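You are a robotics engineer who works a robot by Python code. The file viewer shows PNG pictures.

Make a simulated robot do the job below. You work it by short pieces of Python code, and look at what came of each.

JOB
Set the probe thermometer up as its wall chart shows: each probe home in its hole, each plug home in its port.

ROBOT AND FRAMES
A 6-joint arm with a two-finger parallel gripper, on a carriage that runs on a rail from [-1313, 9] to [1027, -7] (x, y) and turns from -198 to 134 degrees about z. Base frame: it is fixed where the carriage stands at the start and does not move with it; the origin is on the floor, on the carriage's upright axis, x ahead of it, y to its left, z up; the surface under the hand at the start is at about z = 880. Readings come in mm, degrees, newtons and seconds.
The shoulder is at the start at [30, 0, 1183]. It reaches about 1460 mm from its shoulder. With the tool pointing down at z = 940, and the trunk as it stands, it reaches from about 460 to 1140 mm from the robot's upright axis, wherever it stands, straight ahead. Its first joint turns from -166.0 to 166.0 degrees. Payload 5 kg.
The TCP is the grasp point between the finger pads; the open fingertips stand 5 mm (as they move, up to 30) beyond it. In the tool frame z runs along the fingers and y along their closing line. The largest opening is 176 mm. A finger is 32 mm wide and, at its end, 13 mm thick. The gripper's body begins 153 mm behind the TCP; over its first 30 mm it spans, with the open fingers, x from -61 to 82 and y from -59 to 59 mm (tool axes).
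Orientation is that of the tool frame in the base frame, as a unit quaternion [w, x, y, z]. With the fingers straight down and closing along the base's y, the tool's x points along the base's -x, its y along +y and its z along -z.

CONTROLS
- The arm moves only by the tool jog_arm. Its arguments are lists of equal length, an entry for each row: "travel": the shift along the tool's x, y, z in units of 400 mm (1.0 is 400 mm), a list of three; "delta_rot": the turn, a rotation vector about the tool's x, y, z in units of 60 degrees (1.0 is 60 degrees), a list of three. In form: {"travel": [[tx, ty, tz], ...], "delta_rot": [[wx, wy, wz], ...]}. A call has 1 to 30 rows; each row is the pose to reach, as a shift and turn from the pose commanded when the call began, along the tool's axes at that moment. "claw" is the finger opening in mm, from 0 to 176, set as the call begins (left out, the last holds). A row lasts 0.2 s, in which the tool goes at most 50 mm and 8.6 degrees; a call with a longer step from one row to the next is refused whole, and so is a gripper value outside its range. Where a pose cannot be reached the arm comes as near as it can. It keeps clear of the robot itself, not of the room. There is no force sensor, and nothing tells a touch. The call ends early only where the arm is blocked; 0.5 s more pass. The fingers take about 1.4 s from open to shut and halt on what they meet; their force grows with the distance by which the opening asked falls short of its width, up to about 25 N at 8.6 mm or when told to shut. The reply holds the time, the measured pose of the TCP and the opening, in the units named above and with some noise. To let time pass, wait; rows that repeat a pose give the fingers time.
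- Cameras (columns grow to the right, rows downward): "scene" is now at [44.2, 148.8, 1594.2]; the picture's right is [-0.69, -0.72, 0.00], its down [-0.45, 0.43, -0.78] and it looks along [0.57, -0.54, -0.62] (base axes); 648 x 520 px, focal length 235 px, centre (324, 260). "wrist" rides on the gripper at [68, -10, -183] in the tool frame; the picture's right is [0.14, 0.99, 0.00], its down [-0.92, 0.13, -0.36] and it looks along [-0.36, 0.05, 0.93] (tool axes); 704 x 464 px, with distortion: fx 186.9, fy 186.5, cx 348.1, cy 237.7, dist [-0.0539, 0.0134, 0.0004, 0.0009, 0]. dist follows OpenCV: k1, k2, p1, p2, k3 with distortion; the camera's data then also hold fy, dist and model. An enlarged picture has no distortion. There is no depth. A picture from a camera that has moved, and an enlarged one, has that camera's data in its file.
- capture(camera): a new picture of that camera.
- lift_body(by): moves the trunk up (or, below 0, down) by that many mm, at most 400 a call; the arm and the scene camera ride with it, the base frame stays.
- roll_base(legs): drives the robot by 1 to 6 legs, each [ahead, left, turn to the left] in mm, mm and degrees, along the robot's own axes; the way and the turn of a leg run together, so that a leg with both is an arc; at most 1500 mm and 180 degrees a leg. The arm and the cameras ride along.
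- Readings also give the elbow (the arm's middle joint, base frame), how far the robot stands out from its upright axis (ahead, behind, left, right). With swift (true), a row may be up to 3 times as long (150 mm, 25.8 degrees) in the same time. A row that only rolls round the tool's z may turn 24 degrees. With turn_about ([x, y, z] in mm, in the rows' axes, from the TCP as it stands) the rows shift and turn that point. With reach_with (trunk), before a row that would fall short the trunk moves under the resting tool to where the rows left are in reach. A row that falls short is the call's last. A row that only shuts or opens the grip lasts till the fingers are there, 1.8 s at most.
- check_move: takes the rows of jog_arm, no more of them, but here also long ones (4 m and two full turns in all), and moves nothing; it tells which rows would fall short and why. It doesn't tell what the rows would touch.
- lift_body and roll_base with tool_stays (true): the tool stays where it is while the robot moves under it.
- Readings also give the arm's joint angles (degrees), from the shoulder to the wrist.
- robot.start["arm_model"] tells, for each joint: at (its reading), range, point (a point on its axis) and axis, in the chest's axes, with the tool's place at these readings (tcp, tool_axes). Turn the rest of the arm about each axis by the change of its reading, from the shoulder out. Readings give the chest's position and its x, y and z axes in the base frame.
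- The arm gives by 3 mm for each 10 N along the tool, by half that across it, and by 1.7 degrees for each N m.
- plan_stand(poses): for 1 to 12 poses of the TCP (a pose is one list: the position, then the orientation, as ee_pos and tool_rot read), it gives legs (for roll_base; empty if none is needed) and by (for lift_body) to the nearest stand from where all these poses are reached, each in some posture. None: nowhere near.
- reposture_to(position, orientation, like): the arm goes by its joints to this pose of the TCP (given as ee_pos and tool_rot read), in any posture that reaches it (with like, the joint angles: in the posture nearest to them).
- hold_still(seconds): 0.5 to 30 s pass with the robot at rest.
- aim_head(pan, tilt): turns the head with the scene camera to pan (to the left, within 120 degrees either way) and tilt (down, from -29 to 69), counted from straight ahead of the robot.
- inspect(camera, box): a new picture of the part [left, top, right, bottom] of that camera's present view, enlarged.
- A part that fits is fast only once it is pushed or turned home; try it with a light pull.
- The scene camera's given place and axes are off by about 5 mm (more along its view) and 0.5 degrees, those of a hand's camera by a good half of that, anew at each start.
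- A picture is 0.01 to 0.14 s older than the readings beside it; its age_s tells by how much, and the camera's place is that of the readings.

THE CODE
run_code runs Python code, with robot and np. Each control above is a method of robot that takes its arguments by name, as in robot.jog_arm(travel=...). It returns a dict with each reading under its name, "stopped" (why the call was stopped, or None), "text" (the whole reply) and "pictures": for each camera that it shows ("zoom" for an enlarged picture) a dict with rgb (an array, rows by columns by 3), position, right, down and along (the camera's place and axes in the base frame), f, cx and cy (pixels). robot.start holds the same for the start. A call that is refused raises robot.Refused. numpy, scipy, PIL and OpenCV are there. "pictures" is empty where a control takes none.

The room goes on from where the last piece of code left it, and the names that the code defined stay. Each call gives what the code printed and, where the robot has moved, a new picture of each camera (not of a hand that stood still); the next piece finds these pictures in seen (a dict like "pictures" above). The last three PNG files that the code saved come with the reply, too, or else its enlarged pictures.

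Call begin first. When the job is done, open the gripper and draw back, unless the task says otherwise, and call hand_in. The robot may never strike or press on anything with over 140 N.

Request:
begin()

```text
The code runs in /workdir/runs/start0.
time_s: 0.0
ee_pos: [146.3, -589.7, 1171.0]
tool_rot: [0.0, 0.0, 1.0, 0.0]
gripper_width: 176.0
joint angles: [78.8, 16.4, 0.0, 116.7, 0.0, 46.9, -78.8]
elbow: [74.8, -222.1, 1794.2]
trunk travel left (down, up): [-150.0, 200.0]
robot x, y, heading: [2.5, 1.0, -0.2]
stands out: [1258.0, 1544.0, 354.0, 709.0]
chest position: [-0.1, 0.6, 1182.8]
chest axes: [[1.0, 0.0, 0.0], [0.0, 1.0, 0.0], [0.0, 0.0, 1.0]]
head pan, tilt: [-43.7, 38.6]
at 0 s; pictures: scene, wrist
```

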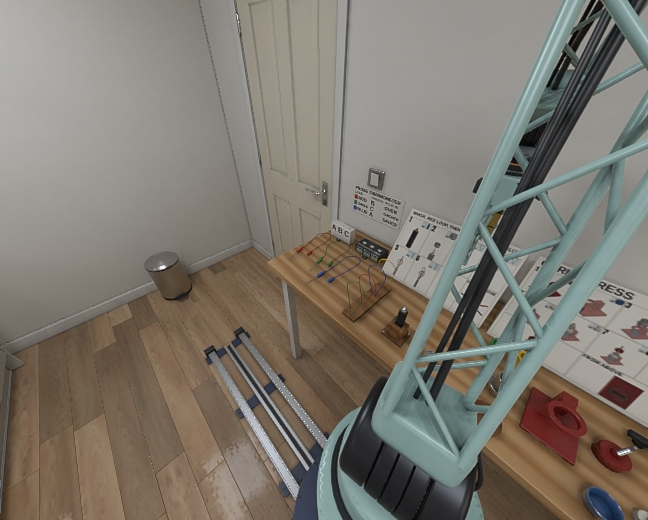

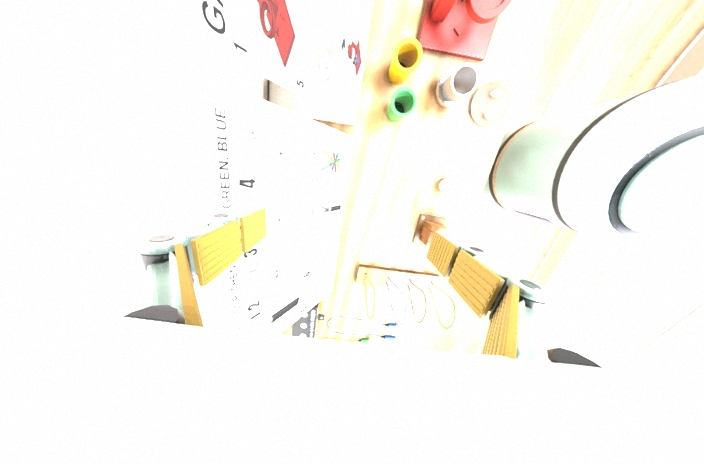

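```python
print(robot.start.keys())
print(robot.start['arm_model'])
for k,v in robot.start['pictures'].items():
    print(k,{a:b for a,b in v.items() if a!='rgb'})
r=robot.inspect(camera='scene', box=[340,160,420,240])
r=robot.inspect(camera='scene', box=[280,205,410,315])
print(r['text'])
```

```text
dict_keys(['stopped', 'text', 'time_s', 'ee_pos', 'tool_rot', 'gripper_width', 'joint angles', 'elbow', 'trunk travel left (down, up)', 'robot x, y, heading', 'stands out', 'chest position', 'chest axes', 'head pan, tilt', 'pictures', 'arm_model'])
{'at': [78.8, 16.4, 0.0, 116.71, -0.01, 46.88, -78.8], 'range': [[-164.0, 164.0], [-84.0, 118.0], [0.0, 0.0], [2.0, 147.0], [-164.0, 164.0], [-115.0, 115.0], [-172.0, 172.0]], 'point': [[30.0, 0.0, -178.0], [30.0, 0.0, 0.0], [40.7, -54.0, 186.9], [74.0, -222.3, 610.4], [101.3, -360.3, 540.4], [146.7, -589.3, 321.8], [146.7, -589.3, 251.8]], 'axis': [[0.0, 0.0, -1.0], [0.981, 0.1942, 0.0], [0.0, 0.0, 0.0], [0.981, 0.1942, 0.0], [0.1418, -0.716, -0.6835], [0.9809, 0.1943, -0.0001], [-0.0001, 0.0, -1.0]], 'slides': [False, False, False, False, False, False, False], 'tcp': [146.6, -589.3, -11.2], 'tool_axes': [[-1.0, 0.0, 0.0001], [0.0, 1.0, 0.0], [-0.0001, 0.0, -1.0]]}
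scene {'position': array([  44.2,  148.8, 1594.2]), 'right': array([-0.6903, -0.7235,  0.    ]), 'down': array([-0.4513,  0.4305, -0.7817]), 'along': array([ 0.5655, -0.5396, -0.6237]), 'f': 234.9, 'cx': 324.0, 'cy': 260.0, 'age_s': 0.015}
wrist {'position': array([  77.9, -597.9, 1356. ]), 'right': array([-1.391e-01,  9.903e-01,  2.000e-04]), 'down': array([0.9236, 0.1296, 0.3607]), 'along': array([ 0.3572,  0.0504, -0.9326]), 'f': 186.9, 'cx': 348.1, 'cy': 237.7, 'fy': 186.5, 'dist': array([-0.0539,  0.0134,  0.0004,  0.0009,  0.    ]), 'model': 'radial', 'age_s': 0.039}
4.73 times; it has an f, cx and cy of its own
at 0 s; pictures: 002_zoom.png, 003_zoom.png
```

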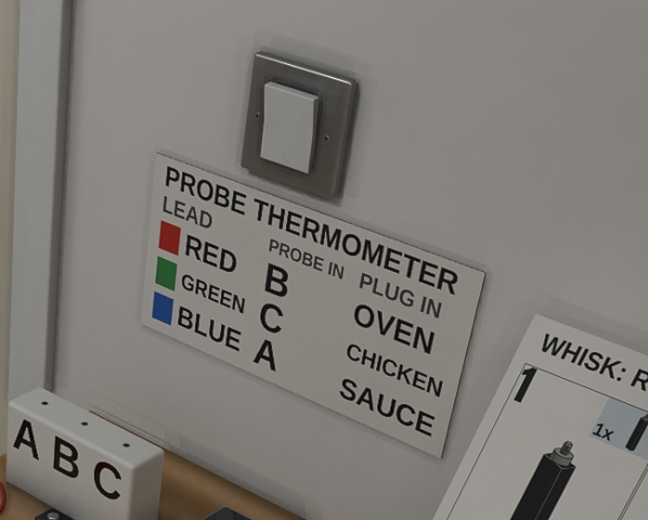

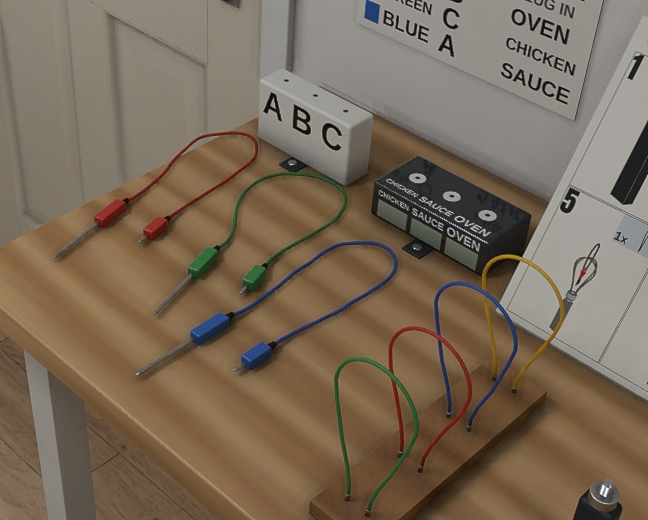

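```python
import numpy as np, cv2
from PIL import Image
from scipy.spatial.transform import Rotation as Rot
np.set_printoptions(precision=2, suppress=True)
def ray(p,u,v):
    if 'dist' in p and p.get('dist') is not None and np.any(np.array(p['dist'])!=0):
        K=np.array([[p['f'],0,p['cx']],[0,p.get('fy',p['f']),p['cy']],[0,0,1.]])
        x,y=cv2.undistortPointsIter(np.array([[[u,v]]],float),K,np.array(p['dist'],float),None,None,(3,50,1e-9))[0,0]
    else:
        x=(u-p['cx'])/p['f']; y=(v-p['cy'])/p.get('fy',p['f'])
    d=x*np.array(p['right'])+y*np.array(p['down'])+np.array(p['along'])
    return np.array(p['position'],float), d/np.linalg.norm(d)
def onz(p,u,v,z):
    o,d=ray(p,u,v); return o+d*(z-o[2])/d[2]
def proj(p,X):
    X=np.array(X,float)-p['position']
    x,y,z=X@p['right'],X@p['down'],X@p['along']
    x/=z;y/=z
    if p.get('dist') is not None:
        k1,k2,p1,p2,k3=p['dist']; r2=x*x+y*y; s=1+k1*r2+k2*r2*r2+k3*r2**3
        x,y=x*s+2*p1*x*y+p2*(r2+2*x*x), y*s+p1*(r2+2*y*y)+2*p2*x*y
    return np.array([p['f']*x+p['cx'],p.get('fy',p['f'])*y+p['cy']])
z=r['pictures']['zoom']
print({a:b for a,b in z.items() if a!='rgb'})
for n,(u,v,h) in dict(redtip=(56,258,884),redh=(112,213,886),redplug=(155,229,886),gtip=(157,314,884),gh=(204,263,886),gp=(255,278,886),btip=(138,376,884),bh=(211,330,886),bp=(257,356,886),blk=(347,186,880),th=(478,274,880),corner=(0,250,880),loops=(310,505,890),loops2=(545,392,890)).items():
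    print(n,onz(z,u,v,h))
r1=robot.inspect(camera='scene', box=[290,225,350,290])
r2=robot.inspect(camera='scene', box=[325,210,395,270])
```

```text
{'position': array([  44.2,  148.8, 1594.2]), 'right': array([-0.69, -0.72,  0.  ]), 'down': array([-0.45,  0.43, -0.78]), 'along': array([ 0.57, -0.54, -0.62]), 'f': 1110.3, 'cx': 224.7, 'cy': 260.0, 'age_s': 0.015}
redtip [ 810.21 -342.45  884.  ]
redh [ 829.22 -432.03  886.  ]
redplug [ 775.42 -446.83  886.  ]
gtip [ 672.75 -360.52  884.  ]
gh [ 697.33 -445.26  886.  ]
gp [ 644.42 -465.91  886.  ]
btip [ 620.37 -292.33  884.  ]
bh [ 618.31 -381.08  886.  ]
bp [ 562.99 -387.43  886.  ]
blk [ 693.35 -660.84  880.  ]
th [ 497.74 -639.43  880.  ]
corner [ 865.65 -311.06  880.  ]
loops [ 409.38 -293.6   890.  ]
loops2 [ 351.48 -536.24  890.  ]
at 0 s; pictures: 004_zoom.png, 005_zoom.png
```

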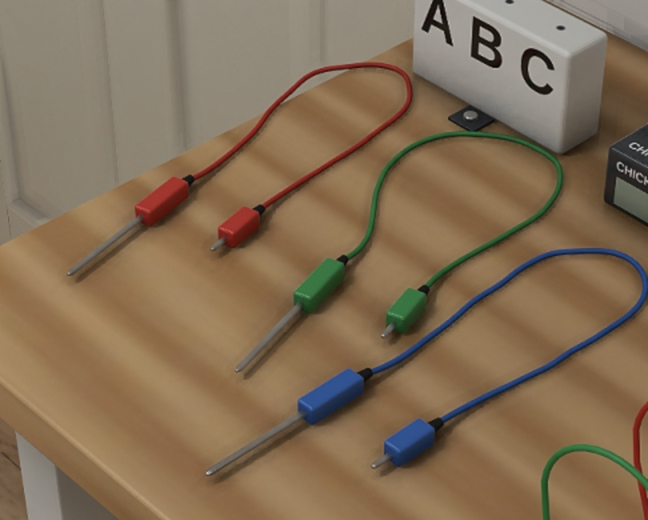

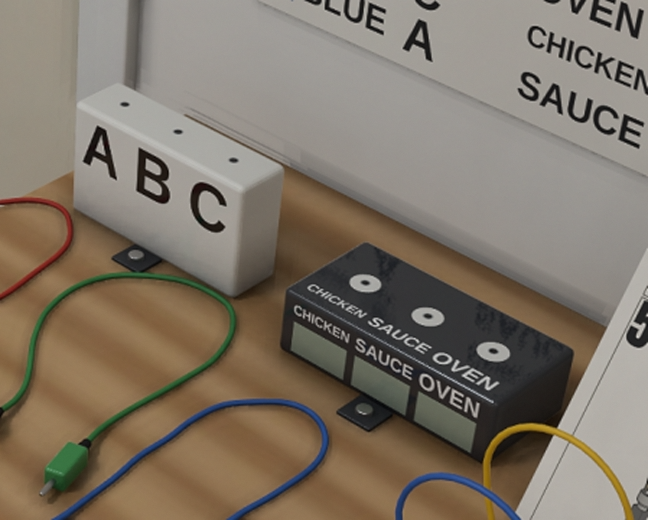

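```python
r1=robot.inspect(camera='wrist', box=[260,260,440,380])
r2=robot.capture(camera='wrist')
Image.fromarray(r2['pictures']['wrist']['rgb']).save('w.png')
Image.fromarray(r1['pictures']['zoom']['rgb']).save('z.png')
def q2R(q): return Rot.from_quat([q[1],q[2],q[3],q[0]]).as_matrix()
def R2q(R):
    q=Rot.from_matrix(R).as_quat(); return [q[3],q[0],q[1],q[2]]
def Rgrasp(yaw,a):
    # yaw: heading (deg) of the shaft's direction on the table; a: tilt toward the tip
    s=np.array([np.cos(np.radians(yaw)),np.sin(np.radians(yaw)),0]); up=np.array([0,0,1.]); a=np.radians(a)
    z=s*np.sin(a)-up*np.cos(a); x=s*np.cos(a)+up*np.sin(a); y=np.cross(z,x)
    return np.c_[x,y,z]
poses=[]
for p in [(829,-432,888),(697,-445,888),(618,-381,888),(563,-387,888)]:
    poses.append(list(p)+R2q(Rgrasp(95,40)))
for p in [(800,-680,1070),(700,-680,990),(530,-680,945)]:
    poses.append(list(p)+R2q(Rgrasp(90,-50)))
print(robot.plan_stand(poses=[[float(a) for a in p] for p in poses]))
```

```text
{'stopped': None, 'text': 'legs: [[156.5, -1.0, 0.0]]\nby: 0.0', 'legs': [[156.5, -1.0, 0.0]], 'by': 0.0, 'pictures': {}}
at 0 s; pictures: scene, wrist, w.png, z.png
```

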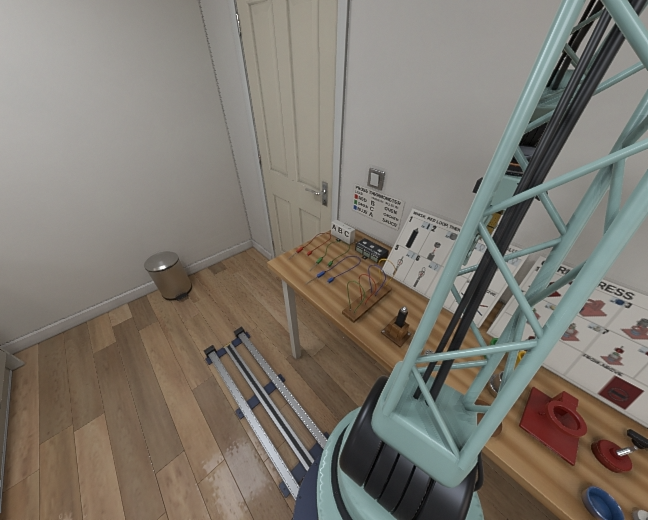

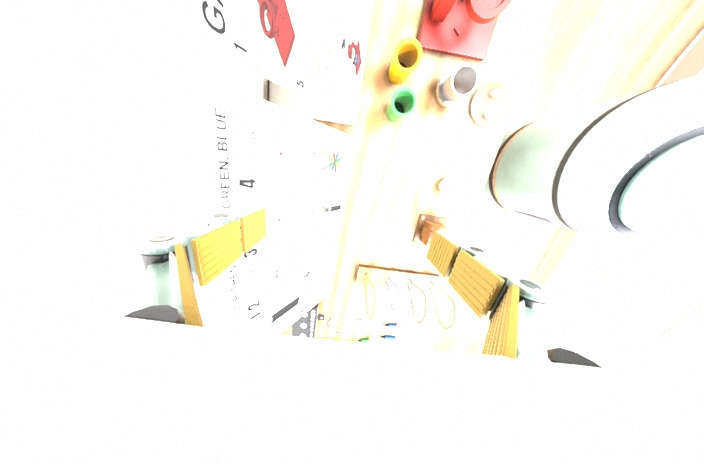

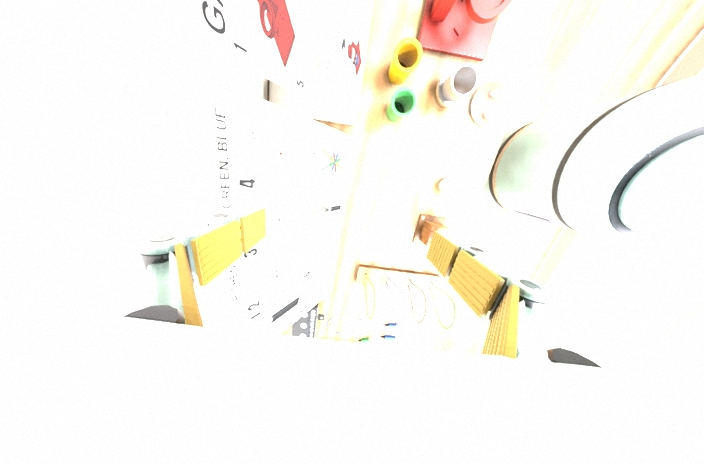

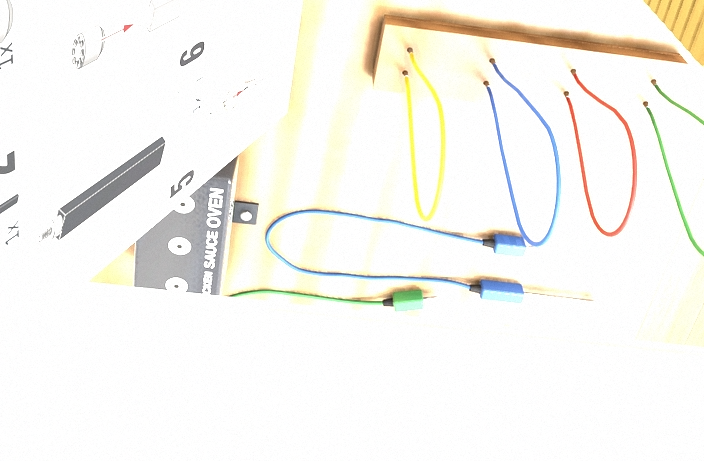

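```python
Z0=dict(a=r['pictures']['zoom'])
S0=robot.start['pictures']['scene']
z0b=robot.inspect(camera='scene', box=[325,210,395,270])['pictures']['zoom']
z0a=robot.inspect(camera='scene', box=[290,225,350,290])['pictures']['zoom']
r=robot.roll_base(legs=[[500,0,0]])
print(r['text'])
r=robot.aim_head(pan=-75,tilt=42)
print(r['text'])
```

```text
time_s: 3.3
ee_pos: [634.0, -592.9, 1172.3]
tool_rot: [0.0, 0.0, 1.0, 0.0]
gripper_width: 176.0
joint angles: [78.8, 16.4, 0.0, 116.7, 0.0, 46.9, -78.8]
elbow: [559.3, -228.1, 1793.0]
trunk travel left (down, up): [-150.0, 200.0]
robot x, y, heading: [486.9, -2.7, -0.0]
stands out: [770.0, 2032.0, 354.0, 709.0]
chest position: [488.5, -2.6, 1183.4]
chest axes: [[1.0, -0.0007, 0.0], [0.0007, 1.0, 0.0002], [0.0, -0.0002, 1.0]]
head pan, tilt: [-43.7, 38.6]
time_s: 4.7
ee_pos: [634.5, -592.6, 1172.4]
tool_rot: [0.0, 0.0, 1.0, 0.0]
gripper_width: 176.0
joint angles: [78.8, 16.4, 0.0, 116.7, 0.0, 46.9, -78.8]
elbow: [559.3, -228.1, 1793.0]
trunk travel left (down, up): [-150.0, 200.0]
robot x, y, heading: [487.3, -2.7, -0.0]
stands out: [769.0, 2032.0, 308.0, 709.0]
chest position: [488.9, -2.4, 1183.4]
chest axes: [[1.0, -0.0007, 0.0], [0.0007, 1.0, 0.0], [0.0, 0.0, 1.0]]
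head pan, tilt: [-75.1, 41.9]
at 5 s; pictures: scene, wrist, 010_zoom.png, 011_zoom.png
```

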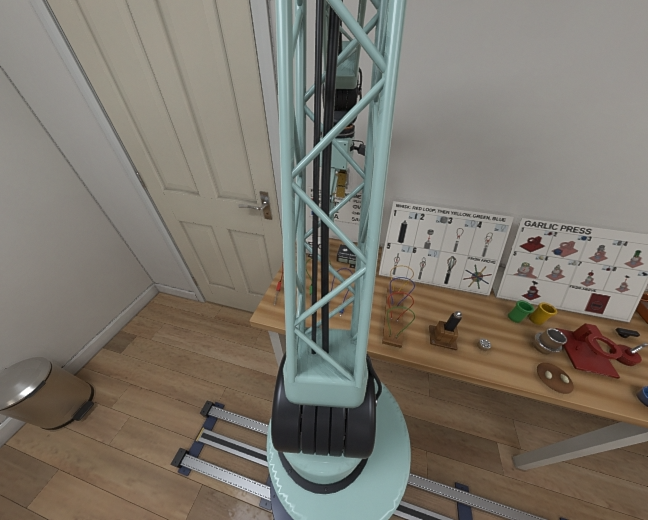

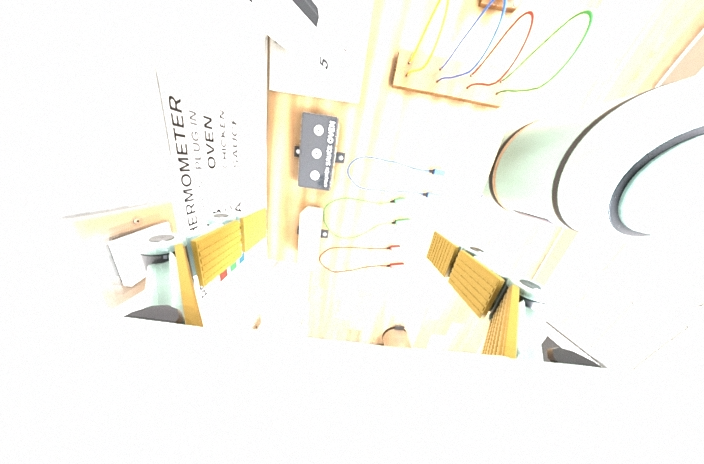

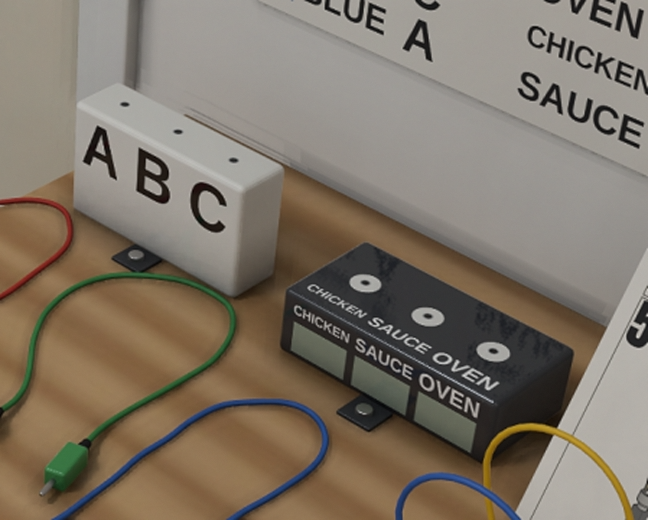

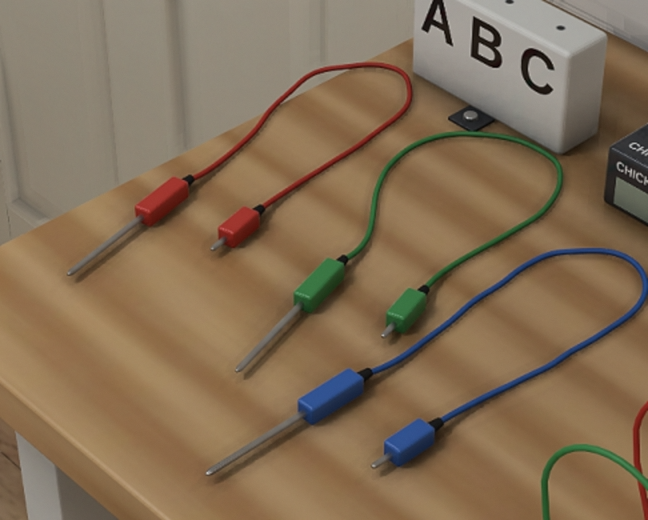

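```python
def enh(rgb,g=2.5):
    return (255*(rgb/255.)**g).astype(np.uint8)
def zoom(cam,box,name=None,g=None):
    p=robot.inspect(camera=cam,box=[int(b) for b in box])['pictures']['zoom']
    if name:
        im=p['rgb']
        if g is None: g=2.5 if cam=='wrist' else 0.75
        Image.fromarray(enh(im,g)).save(name+'.png')
    return p
w1a=zoom('wrist',[260,100,380,200],'a')
w1b=zoom('wrist',[260,190,380,290],'b')
w1c=zoom('wrist',[360,160,510,280],'c')
```

```text
at 5 s; pictures: a.png, b.png, c.png
```

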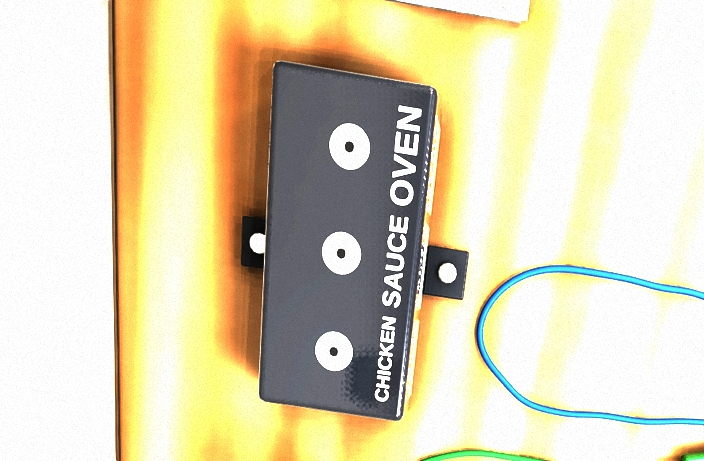

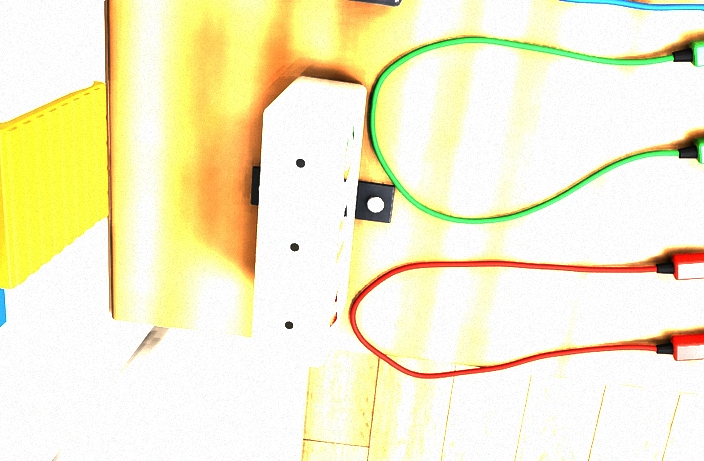

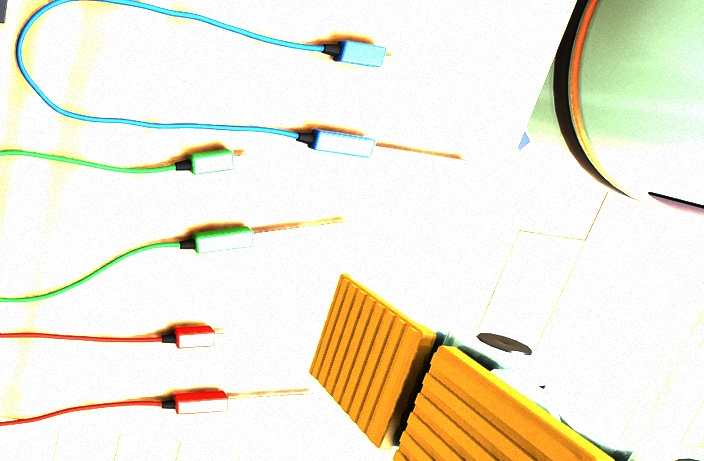

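```python
def tri(obs):
    A=np.zeros((3,3));b=np.zeros(3);rs=[]
    for p,u,v in obs:
        o,d=ray(p,u,v); M=np.eye(3)-np.outer(d,d); A+=M;b+=M@o; rs.append((o,M))
    X=np.linalg.solve(A,b)
    return X,[round(float(np.linalg.norm(M@(X-o))),2) for o,M in rs]
def dot(p,u,v,rad=9):
    g=p['rgb'].astype(float).mean(2); u0,v0=int(round(u)),int(round(v))
    for it in range(2):
        w=g[v0-rad:v0+rad+1,u0-rad:u0+rad+1]; hi=np.percentile(w,80); lo=w.min()
        m=np.clip((hi-w)/(hi-lo)-0.25,0,0.5); yy,xx=np.mgrid[-rad:rad+1,-rad:rad+1]
        uu,vv=u0+(m*xx).sum()/m.sum(), v0+(m*yy).sum()/m.sum(); u0,v0=int(round(uu)),int(round(vv))
    return uu,vv
for n,a,pb,b in [('A',(124,104),w1b,(289,325)),('B',(178,131),w1b,(294,247)),('C',(233,160),w1b,(300,163)),('CH',(366,283),w1a,(333,351)),('SA',(428,316),w1a,(341,253)),('OV',(493,351),w1a,(349,146))]:
    print(n,tri([(z0b,*a),(pb,*dot(pb,*b))]))
for n,a,b in [('rp tail',(190,180),(165,404)),('rplug tail',(260,209),(165,339)),('gp tail',(344,259),(183,244)),('gplug',(425,290),(180,166)),('bp',(367,373),(301,137)),('bplug',(437,423),(328,49)),('btip',(208,473),(462,157)),('gtip',(238,371),(341,219)),('rtip',(69,275),(308,392))]:
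    print(n,tri([(z0a,*a),(w1c,*b)]))
print('table back',onz(w1b,110,10,880),onz(w1b,113,317,880),onz(w1a,113,10,880))
AM=robot.start['arm_model']
JP=np.array(AM['point']);JA=np.array(AM['axis']);J0=np.array(AM['at']);JR=np.array(AM['range'])
T0=np.eye(4);T0[:3,:3]=np.array(AM['tool_axes']).T;T0[:3,3]=AM['tcp']
def fk(q,pts=False):
    T=np.eye(4);P=[]
    for i in range(7):
        P.append((T@np.r_[JP[i],1])[:3])
        if i==2: continue
        R=Rot.from_rotvec(JA[i]/np.linalg.norm(JA[i])*np.radians(q[i]-J0[i])).as_matrix()
        M=np.eye(4);M[:3,:3]=R;M[:3,3]=JP[i]-R@JP[i];T=T@M
    return (T@T0,np.array(P)) if pts else T@T0
from scipy.optimize import least_squares
IDX=[0,1,3,4,5,6]
def ik(p,R,base,q0):
    # base: x,y,heading,z
    Rb=Rot.from_euler('z',base[2],degrees=True).as_matrix(); pb=np.array([base[0],base[1],base[3]])
    pl=Rb.T@(np.array(p)-pb); Rl=Rb.T@R
    def f(x):
        q=np.zeros(7);q[IDX]=x;T=fk(q)
        return np.r_[T[:3,3]-pl,300*Rot.from_matrix(T[:3,:3]@Rl.T).as_rotvec()]
    s=least_squares(f,np.array(q0,float)[IDX]);q=np.zeros(7);q[IDX]=s.x
    _,P=fk(q,True)
    return q,np.linalg.norm(s.fun),P@Rb.T+pb
print(np.linalg.norm(JP[3]-JP[1]),np.linalg.norm(JP[5]-JP[3]))
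for bx in (150,300,1020):
  print('base',bx)
  for p,Rr in [((829,-432,888),Rgrasp(95,40)),((563,-387,888),Rgrasp(90,40)),((700,-450,1050),Rgrasp(90,0)),((800,-690,1070),Rgrasp(90,-50)),((530,-690,945),Rgrasp(90,-50))]:
    q,e,P=ik(p,Rr,(bx,0,0,1183),[60 if bx<500 else 120,16,0,116,0,47,0])
    print(p,q,round(e,1),P[5])
```

```text
A (array([ 792.62, -668.69,  967.78]), [6.46, 6.46])
B (array([ 746.92, -667.95,  969.04]), [6.1, 6.1])
C (array([ 702.28, -667.48,  969.09]), [5.94, 5.94])
CH (array([ 598.09, -666.73,  934.8 ]), [5.06, 5.06])
SA (array([ 553.82, -666.34,  935.07]), [5.02, 5.02])
OV (array([ 509.55, -666.06,  934.89]), [4.9, 4.9])
rp tail (array([ 818.99, -451.01,  893.41]), [6.19, 6.19])
rplug tail (array([ 764.78, -462.89,  893.97]), [6.0, 6.0])
gp tail (array([ 691.27, -466.11,  894.8 ]), [6.02, 6.02])
gplug (array([ 637.64, -480.65,  894.98]), [5.23, 5.23])
bp (array([ 608.38, -405.28,  893.81]), [5.61, 5.61])
bplug (array([ 552.79, -404.38,  894.28]), [5.25, 5.25])
btip (array([ 608.5 , -291.28,  890.57]), [8.08, 8.08])
gtip (array([ 661.56, -357.75,  888.19]), [7.93, 7.93])
rtip (array([ 798.34, -340.53,  886.95]), [7.85, 7.85])
table back [ 653.87 -795.74  880.  ] [ 845.84 -797.52  880.  ] [ 456.14 -795.8   880.  ]
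651.1078635679345 472.5084655326293
base 150
(829, -432, 888) [44.02 60.08  0.   78.83 25.87 75.02 26.49] 0.0 [ 847.65 -645.29 1143.04]
(563, -387, 888) [ 57.5   49.06   0.   112.36  24.5   56.39  11.85] 0.0 [ 562.99 -601.1  1143.05]
(700, -450, 1050) [ 40.88  29.74   0.   112.03  -0.    38.22  49.12] 0.0 [ 699.99 -450.08 1383.  ]
(800, -690, 1070) [ 35.05  40.47   0.   105.34 -90.25  38.84 132.82] 0.0 [ 800.   -434.96 1284.11]
(530, -690, 945) [ 51.18  43.3    0.   132.42  41.26 -46.73  -3.68] 0.0 [ 529.99 -434.95 1159.1 ]
base 300
(829, -432, 888) [51.26 54.09  0.   95.82 22.86 66.73 17.63] 0.0 [ 847.65 -645.29 1143.04]
(563, -387, 888) [ 68.81  46.85   0.   121.38  17.36  51.1    5.42] 0.0 [ 562.99 -601.1  1143.05]
(700, -450, 1050) [ 50.58  23.41   0.   125.23  -0.    31.36  39.42] 0.0 [ 699.99 -450.08 1383.  ]
(800, -690, 1070) [ 42.78  34.41   0.   121.08  69.79 -36.81 -30.54] 0.0 [ 799.99 -434.95 1284.1 ]
(530, -690, 945) [ 65.31  42.49   0.   142.16  23.22 -54.26   2.39] 0.0 [ 529.99 -434.95 1159.1 ]
base 1020
(829, -432, 888) [107.41  47.81   0.   117.25 -17.62  54.06  -6.98] 0.0 [ 847.65 -645.29 1143.05]
(563, -387, 888) [129.01  51.53   0.   103.82 -27.62  60.78 -17.5 ] 0.0 [ 562.99 -601.1  1143.05]
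(700, -450, 1050) [127.87  22.68   0.   126.72  -0.    30.59 -37.88] 0.0 [ 700.   -450.07 1383.  ]
(800, -690, 1070) [119.89  28.6    0.   138.2  -37.38 -38.97  10.42] 0.0 [ 799.99 -434.95 1284.1 ]
(530, -690, 945) [140.09  46.48   0.   117.12 -63.73 -40.94  19.28] 0.0 [ 529.99 -434.96 1159.11]
at 5 s; pictures: none, as the robot has not moved
```

```python
print({k:v for k,v in r.items() if k not in('text','pictures')})
print({a:b for a,b in seen['scene'].items() if a!='rgb'})
for base in [(50,0,0,1183),(50,0,0,1050),(170,0,0,1050),(-50,0,0,1100)]:
  print('base',base)
  for p,Rr,q0 in [((820,-430,888),Rgrasp(95,40),[60,16,0,116,0,47,0]),((553,-387,888),Rgrasp(90,40),[60,16,0,116,0,47,0]),((793,-670,1070),Rgrasp(90,-50),[40,40,0,100,-90,47,130]),((793,-670,990),Rgrasp(90,-50),[40,40,0,100,-90,47,130]),((510,-670,950),Rgrasp(90,-50),[40,40,0,100,-110,47,150])]:
    q,e,P=ik(p,Rr,base,q0)
    print(p,q,round(e,1),P[3])
```

```text
{'stopped': None, 'time_s': 4.7, 'ee_pos': [634.5, -592.6, 1172.4], 'tool_rot': [0.0, 0.0, 1.0, 0.0], 'gripper_width': 176.0, 'joint angles': [78.8, 16.4, 0.0, 116.7, 0.0, 46.9, -78.8], 'elbow': [559.3, -228.1, 1793.0], 'trunk travel left (down, up)': [-150.0, 200.0], 'robot x, y, heading': [487.3, -2.7, -0.0], 'stands out': [769.0, 2032.0, 308.0, 709.0], 'chest position': [488.9, -2.4, 1183.4], 'chest axes': [[1.0, -0.0007, 0.0], [0.0007, 1.0, 0.0], [0.0, 0.0, 1.0]], 'head pan, tilt': [-75.1, 41.9]}
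{'position': array([ 490.8,  123.8, 1589.1]), 'right': array([-0.97, -0.26,  0.  ]), 'down': array([-0.17,  0.65, -0.74]), 'along': array([ 0.19, -0.72, -0.67]), 'f': 234.9, 'cx': 324.0, 'cy': 260.0, 'age_s': 0.038}
base (50, 0, 0, 1183)
(820, -430, 888) [40.3  65.15  0.   65.47 27.22 81.25 32.69] 0.0 [ 543.97 -393.45 1415.09]
(553, -387, 888) [ 51.8   51.15   0.   105.08  27.27  60.16  16.69] 0.0 [ 410.27 -419.77 1555.37]
(793, -670, 1070) [ 30.2   44.5    0.    95.36 -79.75  42.29 124.11] 0.0 [ 501.24 -245.17 1614.73]
(793, -670, 990) [ 30.2   49.7    0.    96.27 -86.52  41.55 133.19] 0.0 [ 533.32 -263.84 1568.78]
(510, -670, 950) [  43.97   43.64    0.    127.52 -127.75   44.21  170.87] 0.0 [ 426.04 -333.91 1621.97]
base (50, 0, 0, 1050)
(820, -430, 888) [40.3  57.82  0.   64.67 26.89 88.49 36.4 ] 0.0 [ 517.61 -371.1  1357.77]
(553, -387, 888) [ 51.8   41.44   0.   104.42  25.11  69.47  21.74] 0.0 [ 366.71 -364.41 1507.1 ]
(793, -670, 1070) [ 30.2   37.14   0.    91.19 -68.18  45.5  108.1 ] 0.0 [ 450.   -215.36 1540.57]
(793, -670, 990) [ 30.2   41.35   0.    94.1  -75.1   43.25 117.77] 0.0 [ 480.14 -232.9  1507.81]
(510, -670, 950) [  43.98   31.32    0.    126.19 -114.02   37.12  152.86] 0.0 [ 350.64 -261.17 1581.49]
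base (170, 0, 0, 1050)
(820, -430, 888) [45.21 50.5   0.   82.12 24.61 81.06 28.47] 0.0 [ 573.29 -376.04 1428.4 ]
(553, -387, 888) [ 59.58  37.82   0.   113.79  20.91  65.75  15.3 ] 0.0 [ 419.69 -374.16 1535.47]
(793, -670, 1070) [ 34.98  29.99   0.   105.82 -78.04  39.91 117.12] 0.0 [ 497.98 -208.53 1590.06]
(793, -670, 990) [ 34.98  34.95   0.   108.74 -87.58  38.92 129.46] 0.0 [ 535.15 -234.54 1556.56]
(510, -670, 950) [  53.23   27.86    0.    135.91 -131.78   37.95  164.22] 0.0 [ 405.54 -275.1  1603.18]
base (-50, 0, 0, 1100)
(820, -430, 888) [36.84 69.22  0.   44.15 28.74 95.13 43.36] 0.0 [ 478.8  -373.73 1288.32]
(553, -387, 888) [46.37 48.54  0.   95.31 28.19 69.86 25.68] 0.0 [ 336.44 -373.97 1496.28]
(793, -670, 1070) [ 27.04  46.34   0.    78.49 -64.28  49.23 105.13] 0.0 [ 426.23 -227.78 1515.85]
(793, -670, 990) [ 27.04  50.36   0.    80.77 -69.51  46.75 112.94] 0.0 [ 451.12 -240.48 1479.68]
(510, -670, 950) [  38.06   38.94    0.    117.41 -106.16   38.9   149.8 ] 0.0 [ 329.01 -273.25 1576.93]
at 5 s; pictures: none, as the robot has not moved
```

```python
ST={'r':r,'cp':None,'cR':None}
def upd(r):
    ST['r']=r; return r
def meas():
    r=ST['r']; return np.array(r['ee_pos'],float), q2R(r['tool_rot'])
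def sync():
    ST['cp'],ST['cR']=meas()
def base():
    r=ST['r']; b=r['robot x, y, heading']; c=r['chest position']; return (c[0],c[1],b[2],c[2])
def rows_for(poses):
    p0,R0=ST['cp'],ST['cR']
    return [[float(a) for a in R0.T@(p-p0)/400] for p,R in poses],[[float(a) for a in np.degrees(Rot.from_matrix(R0.T@R).as_rotvec())/60] for p,R in poses]
def interp(p0,R0,p1,R1,step=30,astep=6):
    rv=Rot.from_matrix(R0.T@R1).as_rotvec()
    n=max(1,int(np.ceil(max(np.linalg.norm(p1-p0)/step,np.degrees(np.linalg.norm(rv))/astep))))
    return [(p0+(p1-p0)*k/n,R0@Rot.from_rotvec(rv*k/n).as_matrix()) for k in range(1,n+1)]
def run(poses,claw=None,quiet=False):
    r=None
    for i in range(0,len(poses),30):
        ch=poses[i:i+30]; t,w=rows_for(ch)
        kw=dict(travel=t,delta_rot=w)
        if claw is not None: kw['claw']=float(claw)
        r=upd(robot.jog_arm(**kw))
        if r['stopped']:
            print('STOPPED',r['stopped'],r['text']); sync(); return r
        ST['cp'],ST['cR']=ch[-1]
    if not quiet: stat()
    return r
def stat():
    r=ST['r'];p,R=meas()
    print('t',r['time_s'],'pos',p,'err',p-ST['cp'],'rot err',np.degrees(Rot.from_matrix(R@ST['cR'].T).as_rotvec()),'grip',r['gripper_width'],'q',r['joint angles'])
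def go(p=None,R=None,claw=None,step=30,astep=6,quiet=False,hold=0):
    p=ST['cp'] if p is None else np.array(p,float); R=ST['cR'] if R is None else R
    ps=interp(ST['cp'],ST['cR'],p,R,step,astep)
    return run(ps+[ps[-1]]*hold,claw,quiet)
def check(poses):
    t,w=rows_for(poses); print(robot.check_move(travel=t,delta_rot=w)['text'])
sync()
r=go((640,-530,1180),Rgrasp(90,0),claw=60)
print(r['tool_rot'])
r=upd(robot.roll_base(legs=[[520,0,0]],tool_stays=True)); print(r['text'])
```

```text
t 8.1 pos [ 639.5 -529.8 1179.3] err [-0.5  0.2 -0.7] rot err [-0.24 -0.08 -0.16] grip 60.1 q [77.0, 11.4, 0.0, 123.1, 0.1, 45.2, 13.1]
[0.002, 0.708, 0.706, -0.001]
time_s: 18.8
ee_pos: [640.4, -530.5, 1180.3]
tool_rot: [0.0, 0.707, 0.708, 0.0]
gripper_width: 60.1
joint angles: [127.2, 20.1, 0.0, 109.4, 0.2, 50.4, -37.4]
elbow: [874.4, -216.9, 1778.9]
trunk travel left (down, up): [-150.0, 200.0]
robot x, y, heading: [1006.9, -7.1, 0.2]
stands out: [252.0, 2550.0, 308.0, 595.0]
chest position: [1006.1, -6.8, 1182.4]
chest axes: [[1.0, 0.0017, 0.0001], [-0.0017, 1.0, 0.0], [-0.0001, 0.0, 1.0]]
head pan, tilt: [-75.1, 41.9]
at 19 s; pictures: scene, wrist
```

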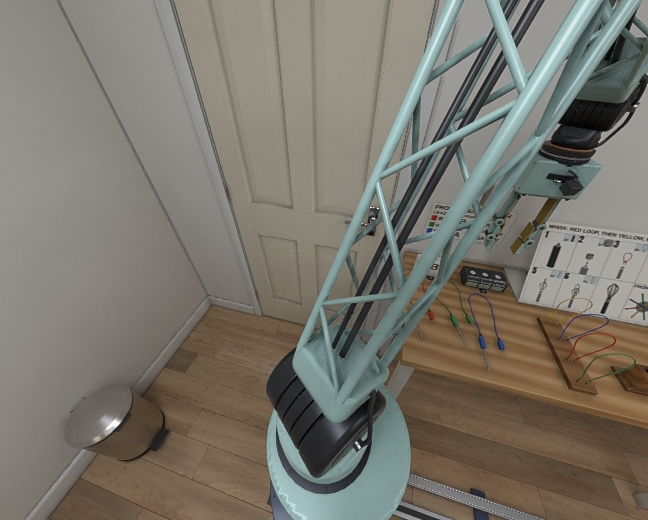

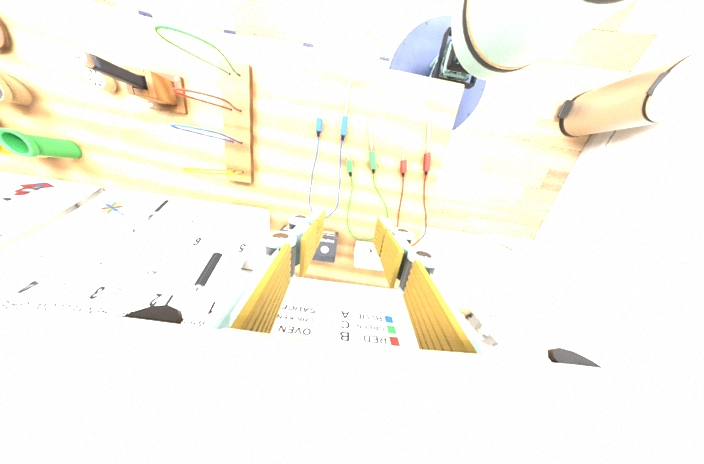

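```python
r=upd(robot.roll_base(legs=[[0,0,-130]],tool_stays=True)); print(r['text'])
r=upd(robot.aim_head(pan=0,tilt=42)); sync(); stat()
```

```text
time_s: 37.4
ee_pos: [632.3, -524.9, 1179.8]
tool_rot: [0.004, 0.712, 0.702, 0.001]
gripper_width: 60.1
joint angles: [-5.0, 16.6, 0.0, 115.2, 0.5, 48.1, -35.3]
elbow: [852.8, -215.9, 1793.7]
trunk travel left (down, up): [-150.0, 200.0]
robot x, y, heading: [1008.1, -5.1, -131.0]
stands out: [1755.0, 265.0, 308.0, 2029.0]
chest position: [1006.3, -6.9, 1182.4]
chest axes: [[-0.6529, -0.7575, 0.0], [0.7575, -0.6529, -0.0001], [0.0001, 0.0, 1.0]]
head pan, tilt: [-75.1, 41.9]
t 39.2 pos [ 632.2 -524.8 1179.8] err [0. 0. 0.] rot err [0. 0. 0.] grip 60.1 q [-5.0, 16.6, 0.0, 115.2, 0.5, 48.1, -35.3]
at 39 s; pictures: scene, wrist
```

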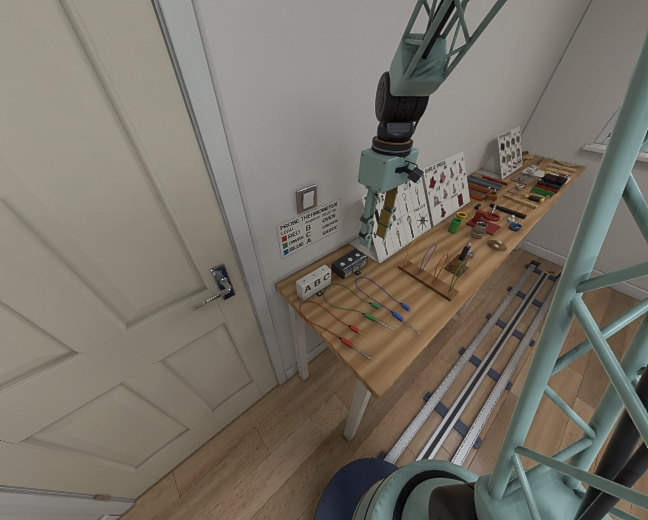

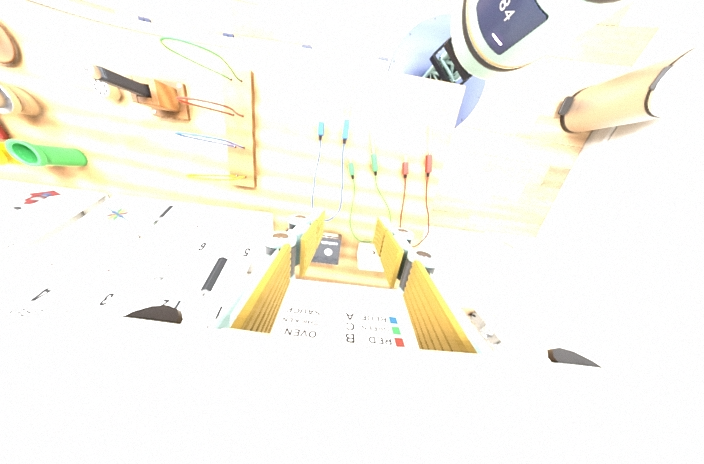

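```python
b=base();print(b)
for dz in (0,-130):
  bb=(b[0],b[1],b[2],b[3]+dz)
  for p,Rr,q0 in [((815,-430,888),Rgrasp(100,40),[0,16,0,116,0,47,0]),((553,-387,888),Rgrasp(90,40),[0,16,0,116,0,47,0]),((793,-670,1070),Rgrasp(90,-50),[0,40,0,100,-30,-40,10]),((793,-670,990),Rgrasp(90,-50),[0,40,0,100,-30,-40,10]),((700,-670,1070),Rgrasp(90,-50),[0,40,0,100,-30,-40,10]),((510,-670,950),Rgrasp(90,-50),[0,40,0,100,-30,-40,10])]:
    q,e,P=ik(p,Rr,bb,q0)
    print(dz,p,q,round(e,1),P[3])
ps=interp(ST['cp'],ST['cR'],np.array([700,-620,1100.]),Rgrasp(90,-50))
check(ps)
q=ST['r']['joint angles']
for p,R in ps:
    q,e,P=ik(p,R,b,q);print(q,round(e,1))
s2a=zoom('scene',[285,235,385,315],'a')
s2b=zoom('scene',[325,285,430,370],'b')
```

```text
(1006.2, -6.8, -131.0, 1182.4)
0 (815, -430, 888) [-28.61  46.29   0.   123.79 -18.86  49.28  -4.97] 0.0 [ 879.03 -518.46 1598.64]
0 (553, -387, 888) [ -3.82  49.19   0.   111.71 -27.87  56.19 -13.76] 0.0 [ 671.63 -444.61 1572.81]
0 (793, -670, 1070) [-14.34  26.24   0.   146.54 -29.87 -43.64   4.68] 0.0 [ 839.5  -322.22 1745.08]
0 (793, -670, 990) [-14.34  36.66   0.   147.9  -25.1  -54.12  -2.54] 0.0 [ 796.26 -408.33 1676.55]
0 (700, -670, 1070) [ -4.38  27.78   0.   140.73 -43.92 -41.21  10.38] 0.0 [ 782.13 -304.39 1736.09]
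0 (510, -670, 950) [ 10.03  43.98   0.   125.58 -59.04 -43.99  11.69] 0.0 [ 610.64 -333.5  1618.52]
-130 (815, -430, 888) [-28.61  34.63   0.   123.11 -16.25  61.06  -9.49] 0.0 [ 899.32 -426.13 1561.3 ]
-130 (553, -387, 888) [ -3.82  39.04   0.   111.08 -25.2   65.84 -19.26] 0.0 [ 718.11 -383.32 1528.5 ]
-130 (793, -670, 1070) [-14.34  11.48   0.   140.89 -48.08 -27.51  26.76] 0.0 [ 908.7  -184.42 1679.99]
-130 (793, -670, 990) [-14.34  20.14   0.   144.83 -34.8  -37.04  11.13] 0.0 [ 867.17 -267.12 1646.71]
-130 (700, -670, 1070) [ -4.38  14.59   0.   135.56 -64.98 -30.29  36.06] 0.0 [ 862.91 -195.72 1669.66]
-130 (510, -670, 950) [ 10.03  32.24   0.   124.32 -72.62 -38.61  29.69] 0.0 [ 687.5  -271.33 1577.78]
every row is in reach
[ -4.57  15.53   0.   118.41   5.54  41.73 -39.71] 0.0
[ -3.95  14.78   0.   121.75  12.19  35.17 -45.89] 0.0
[ -3.31  14.36   0.   125.16  21.83  28.89 -55.25] 0.0
[ -2.67  14.35   0.   128.59  36.59  23.51 -69.95] 0.0
[ -2.06  14.81   0.   132.01  58.64  20.22 -92.15] 0.0
[  -1.51   15.82    0.    135.37   85.09   20.62 -118.99] 0.0
[  -1.05   17.47    0.    138.61  107.19   25.01 -141.74] 0.0
[  -0.7    19.81    0.    141.66  121.71   32.18 -157.22] 0.0
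[  -0.51   22.9     0.    144.45  130.7    41.   -167.51] 0.0
at 39 s; pictures: scene, wrist, a.png, b.png
```

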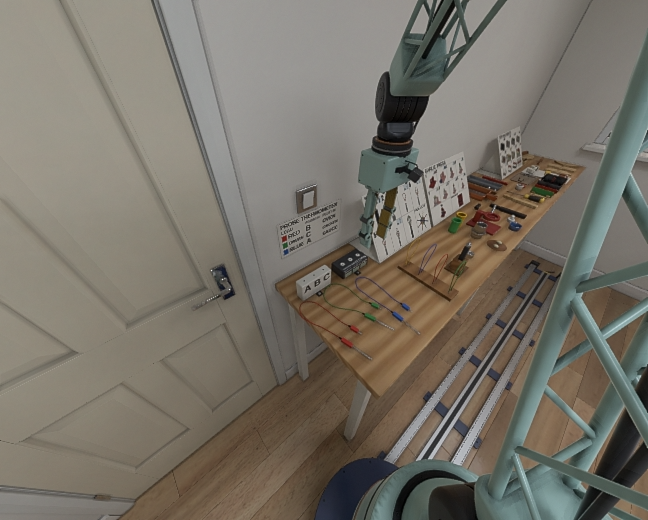

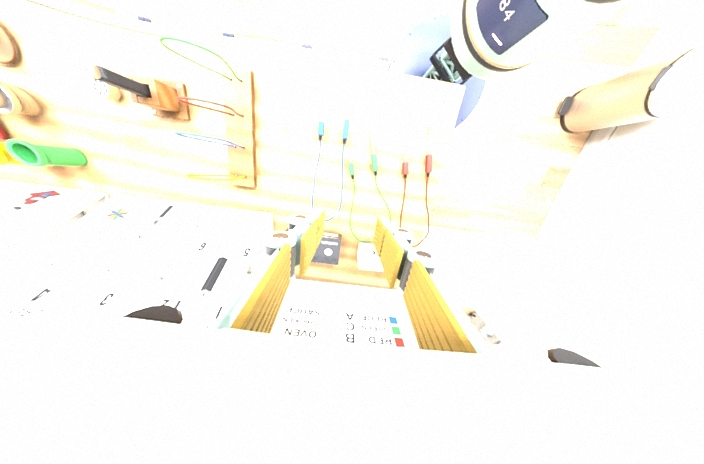

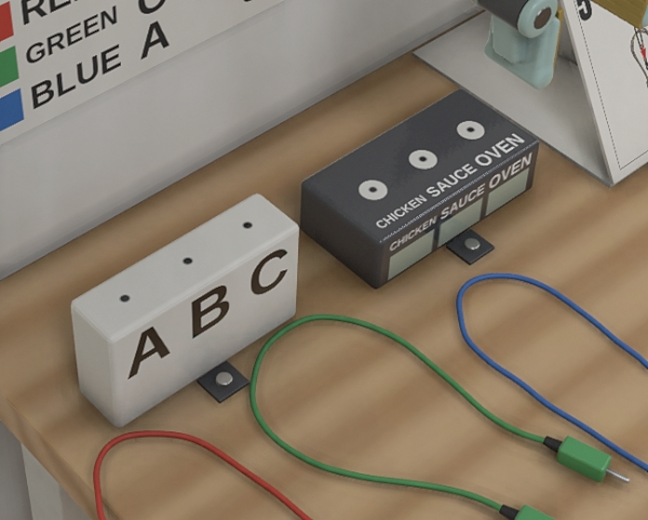

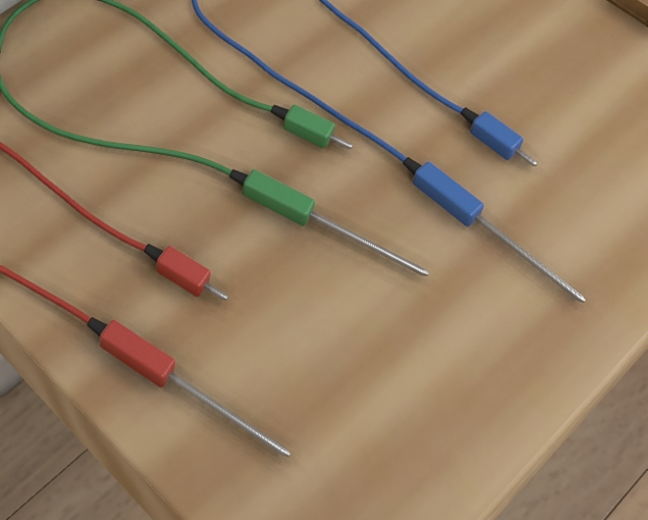

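```python
r=upd(robot.lift_body(by=-135,tool_stays=True)); sync(); stat(); print(base())
def fkw(q,b):
    Rb=Rot.from_euler('z',b[2],degrees=True).as_matrix(); T=fk(q)
    return Rb@T[:3,3]+np.array([b[0],b[1],b[3]]), Rb@T[:3,:3]
def jpath(p,R,qh,jstep=5,step=30):
    b=base(); p=np.array(p,float)
    qa,e,_=ik(ST['cp'],ST['cR'],b,ST['r']['joint angles']); qb,e2,_=ik(p,R,b,qh)
    n=int(np.ceil(max(np.abs(qb-qa).max()/jstep,np.linalg.norm(p-ST['cp'])/step*1.3,1)))
    ps=[fkw(qa+(qb-qa)*k/n,b) for k in range(1,n)]+[(p,R)]
    ps=[(a,Rot.from_matrix(c).as_matrix()) for a,c in ps]
    print('from',qa,'to',qb,'n',n,'err',round(e,2),round(e2,2))
    return ps
QI=[0,30,0,130,-50,-35,20]; QG=[0,30,0,115,-15,60,-10]
ps=jpath((700,-620,1080),Rgrasp(90,-50),QI)
for p,R in ps: print(p,R[:,2])
check(ps)
```

```text
t 42.0 pos [ 632.3 -525.2 1179.7] err [0. 0. 0.] rot err [0. 0. 0.] grip 60.1 q [-5.0, 10.8, 0.0, 105.0, 0.4, 64.1, -35.1]
(1006.2, -6.7, -131.0, 1048.2)
from [ -5.2   10.88   0.   105.01   0.52  64.14 -35.22] to [ -0.51  10.77   0.   139.   -70.12 -31.93  38.16] n 20 err 0.0 0.0
[ 608.19 -523.9  1167.51] [-0.07 -0.02 -1.  ]
[ 585.59 -523.59 1157.3 ] [-0.14 -0.03 -0.99]
[ 564.85 -524.47 1148.87] [-0.21 -0.06 -0.98]
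[ 546.31 -526.68 1141.96] [-0.27 -0.08 -0.96]
[ 530.31 -530.27 1136.3 ] [-0.32 -0.11 -0.94]
[ 517.12 -535.26 1131.64] [-0.37 -0.15 -0.92]
[ 507.03 -541.57 1127.69] [-0.41 -0.19 -0.89]
[ 500.26 -549.07 1124.21] [-0.44 -0.23 -0.87]
[ 497.01 -557.55 1120.96] [-0.46 -0.28 -0.84]
[ 497.44 -566.76 1117.76] [-0.46 -0.33 -0.82]
[ 501.64 -576.4  1114.45] [-0.46 -0.39 -0.8 ]
[ 509.67 -586.1  1110.92] [-0.45 -0.44 -0.78]
[ 521.54 -595.5  1107.12] [-0.43 -0.5  -0.76]
[ 537.19 -604.19 1103.07] [-0.39 -0.55 -0.74]
[ 556.5  -611.77 1098.8 ] [-0.35 -0.6  -0.72]
[ 579.3  -617.85 1094.45] [-0.3  -0.64 -0.7 ]
[ 605.37 -622.04 1090.17] [-0.23 -0.69 -0.69]
[ 634.41 -623.99 1086.17] [-0.16 -0.72 -0.68]
[ 666.09 -623.39 1082.69] [-0.08 -0.75 -0.66]
[ 700. -620. 1080.] [ 0.   -0.77 -0.64]
every row is in reach
at 42 s; pictures: scene, wrist
```

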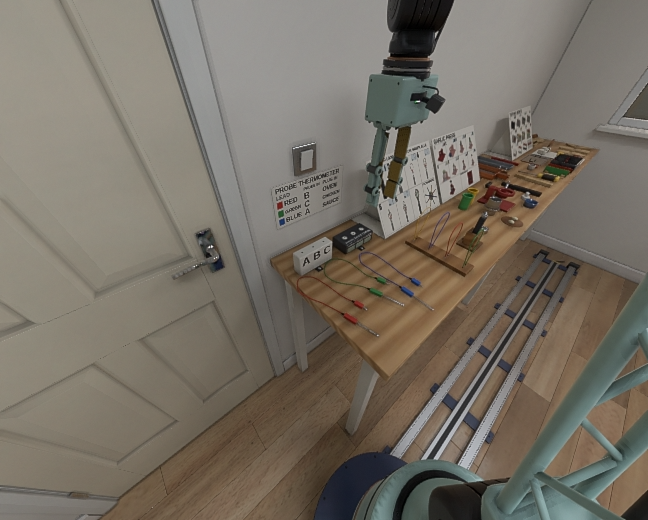

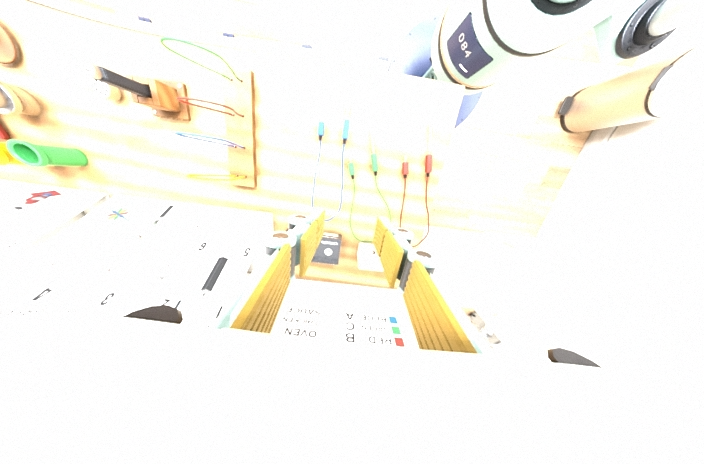

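```python
b=base()
def sim(p0,R0,q0,p1,R1):
    q=q0;mn=999;mx=0
    for p,R in interp(np.array(p0,float),R0,np.array(p1,float),R1,15,3):
        qn,e,P=ik(p,R,b,q);mn=min(mn,abs(qn[5]));mx=max(mx,np.abs(qn-q).max());q=qn
    return q,round(mn),round(mx)
for yaw in (90,100,110):
  for tilt in (45,55,60):
    out=[]
    for g,t in [((686,-445,1000),(702,-650,1080)),((812,-430,1000),(747,-650,1080)),((608,-383,1000),(793,-650,1080)),((635,-465,980),(598,-650,990))]:
        Rg=Rgrasp(yaw,90-tilt);q0,_,_=ik(g,Rg,b,QG)
        q,mn,mx=sim(g,Rg,q0,t,Rgrasp(yaw,-tilt))
        q2,_,_=ik(np.array(t)-[0,0,80 if t[2]>1000 else 25],Rgrasp(yaw,-tilt),b,q)
        out.append(f'{np.round(q2[3:]).astype(int)} m{mn}')
    print(yaw,tilt,*out)
```

```text
90 45 [ 138  120   29 -151] m21 [ 141  128   28 -155] m18 [ 143  137   28 -160] m17 [ 131  110   32 -148] m22
90 55 [ 143  132   44 -166] m22 [ 146  139   45 -170] m18 [ 149  146   45 -172] m19 [ 136  121   46 -164] m22
90 60 [ 145  135   52 -172] m22 [ 149  141   54 -174] m17 [ 152  148   55 -176] m20 [ 137  124   53 -169] m22
100 45 [ 135  102   34 -144] m29 [ 138  109   32 -148] m26 [ 141  116   31 -152] m25 [ 127   93   37 -143] m29
100 55 [ 139  114   46 -160] m29 [ 143  121   46 -164] m25 [ 146  127   46 -167] m26 [ 131  105   48 -158] m28
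100 60 [ 141  118   53 -166] m29 [ 145  124   54 -170] m25 [ 148  130   54 -173] m27 [ 132  108   54 -163] m28
110 45 [ 131   87   39 -140] m36 [ 134   93   37 -143] m32 [ 137   99   36 -146] m32 [ 123   80   42 -139] m34
110 55 [ 134   98   49 -155] m35 [ 138  104   48 -158] m31 [ 141  110   48 -162] m33 [ 126   90   52 -152] m34
110 60 [ 136  102   55 -161] m35 [ 140  107   55 -164] m31 [ 143  113   55 -168] m34 [ 127   94   57 -158] m34
at 42 s; pictures: none, as the robot has not moved
```

```python
r=go((700,-620,1080),Rgrasp(100,-50),astep=4,step=20,hold=2)
PT=dict(A=[793,-672,966],B=[747,-672,966],C=[702,-672,966],CH=[598,-670,930],SA=[554,-670,930],OV=[510,-670,930])
PT={k:np.array(v,float) for k,v in PT.items()}
def zoomat(cam,X,name=None,mag=6,g=None,full=None):
    if full is None: full=robot.capture(camera=cam)['pictures'][cam]
    u,v=proj(full,X); H,W=full['rgb'].shape[:2]; w,h=W/mag,H/mag
    l=np.clip(u-w/2,0,W-w-1); t=np.clip(v-h/2,0,H-h-1)
    return zoom(cam,[round(l),round(t),round(l)+np.ceil(w),round(t)+np.ceil(h)],name,g)
p1=zoomat('wrist',PT['B'],'a'); p2=zoomat('wrist',PT['SA'],'b')
print({a:b for a,b in p1.items() if a!='rgb'})
for k in PT: print(k,proj(p1,PT[k]),proj(p2,PT[k]))
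```

```text
t 45.3 pos [ 700.  -620.7 1080.7] err [ 0.  -0.7  0.7] rot err [ 0.19  0.25 -0.08] grip 60.1 q [3.3, 12.8, 0.0, 135.3, 93.8, 38.1, -136.4]
{'position': array([ 658.9, -439.9, 1147.1]), 'right': array([ 0.96,  0.26, -0.11]), 'down': array([ 0.18, -0.29,  0.94]), 'along': array([ 0.21, -0.92, -0.33]), 'f': 1072.0, 'cx': 187.7, 'cy': 551.0, 'age_s': 0.032}
A [500.73 275.69] [1181.52  576.66]
B [348.9 235.6] [1039.1   539.07]
C [190.24 193.72] [890.29 499.78]
CH [-188.42  -33.9 ] [535.11 286.28]
SA [-375.34  -87.79] [359.78 235.73]
OV [-576.07 -145.67] [171.5  181.45]
at 45 s; pictures: scene, wrist, a.png, b.png
```

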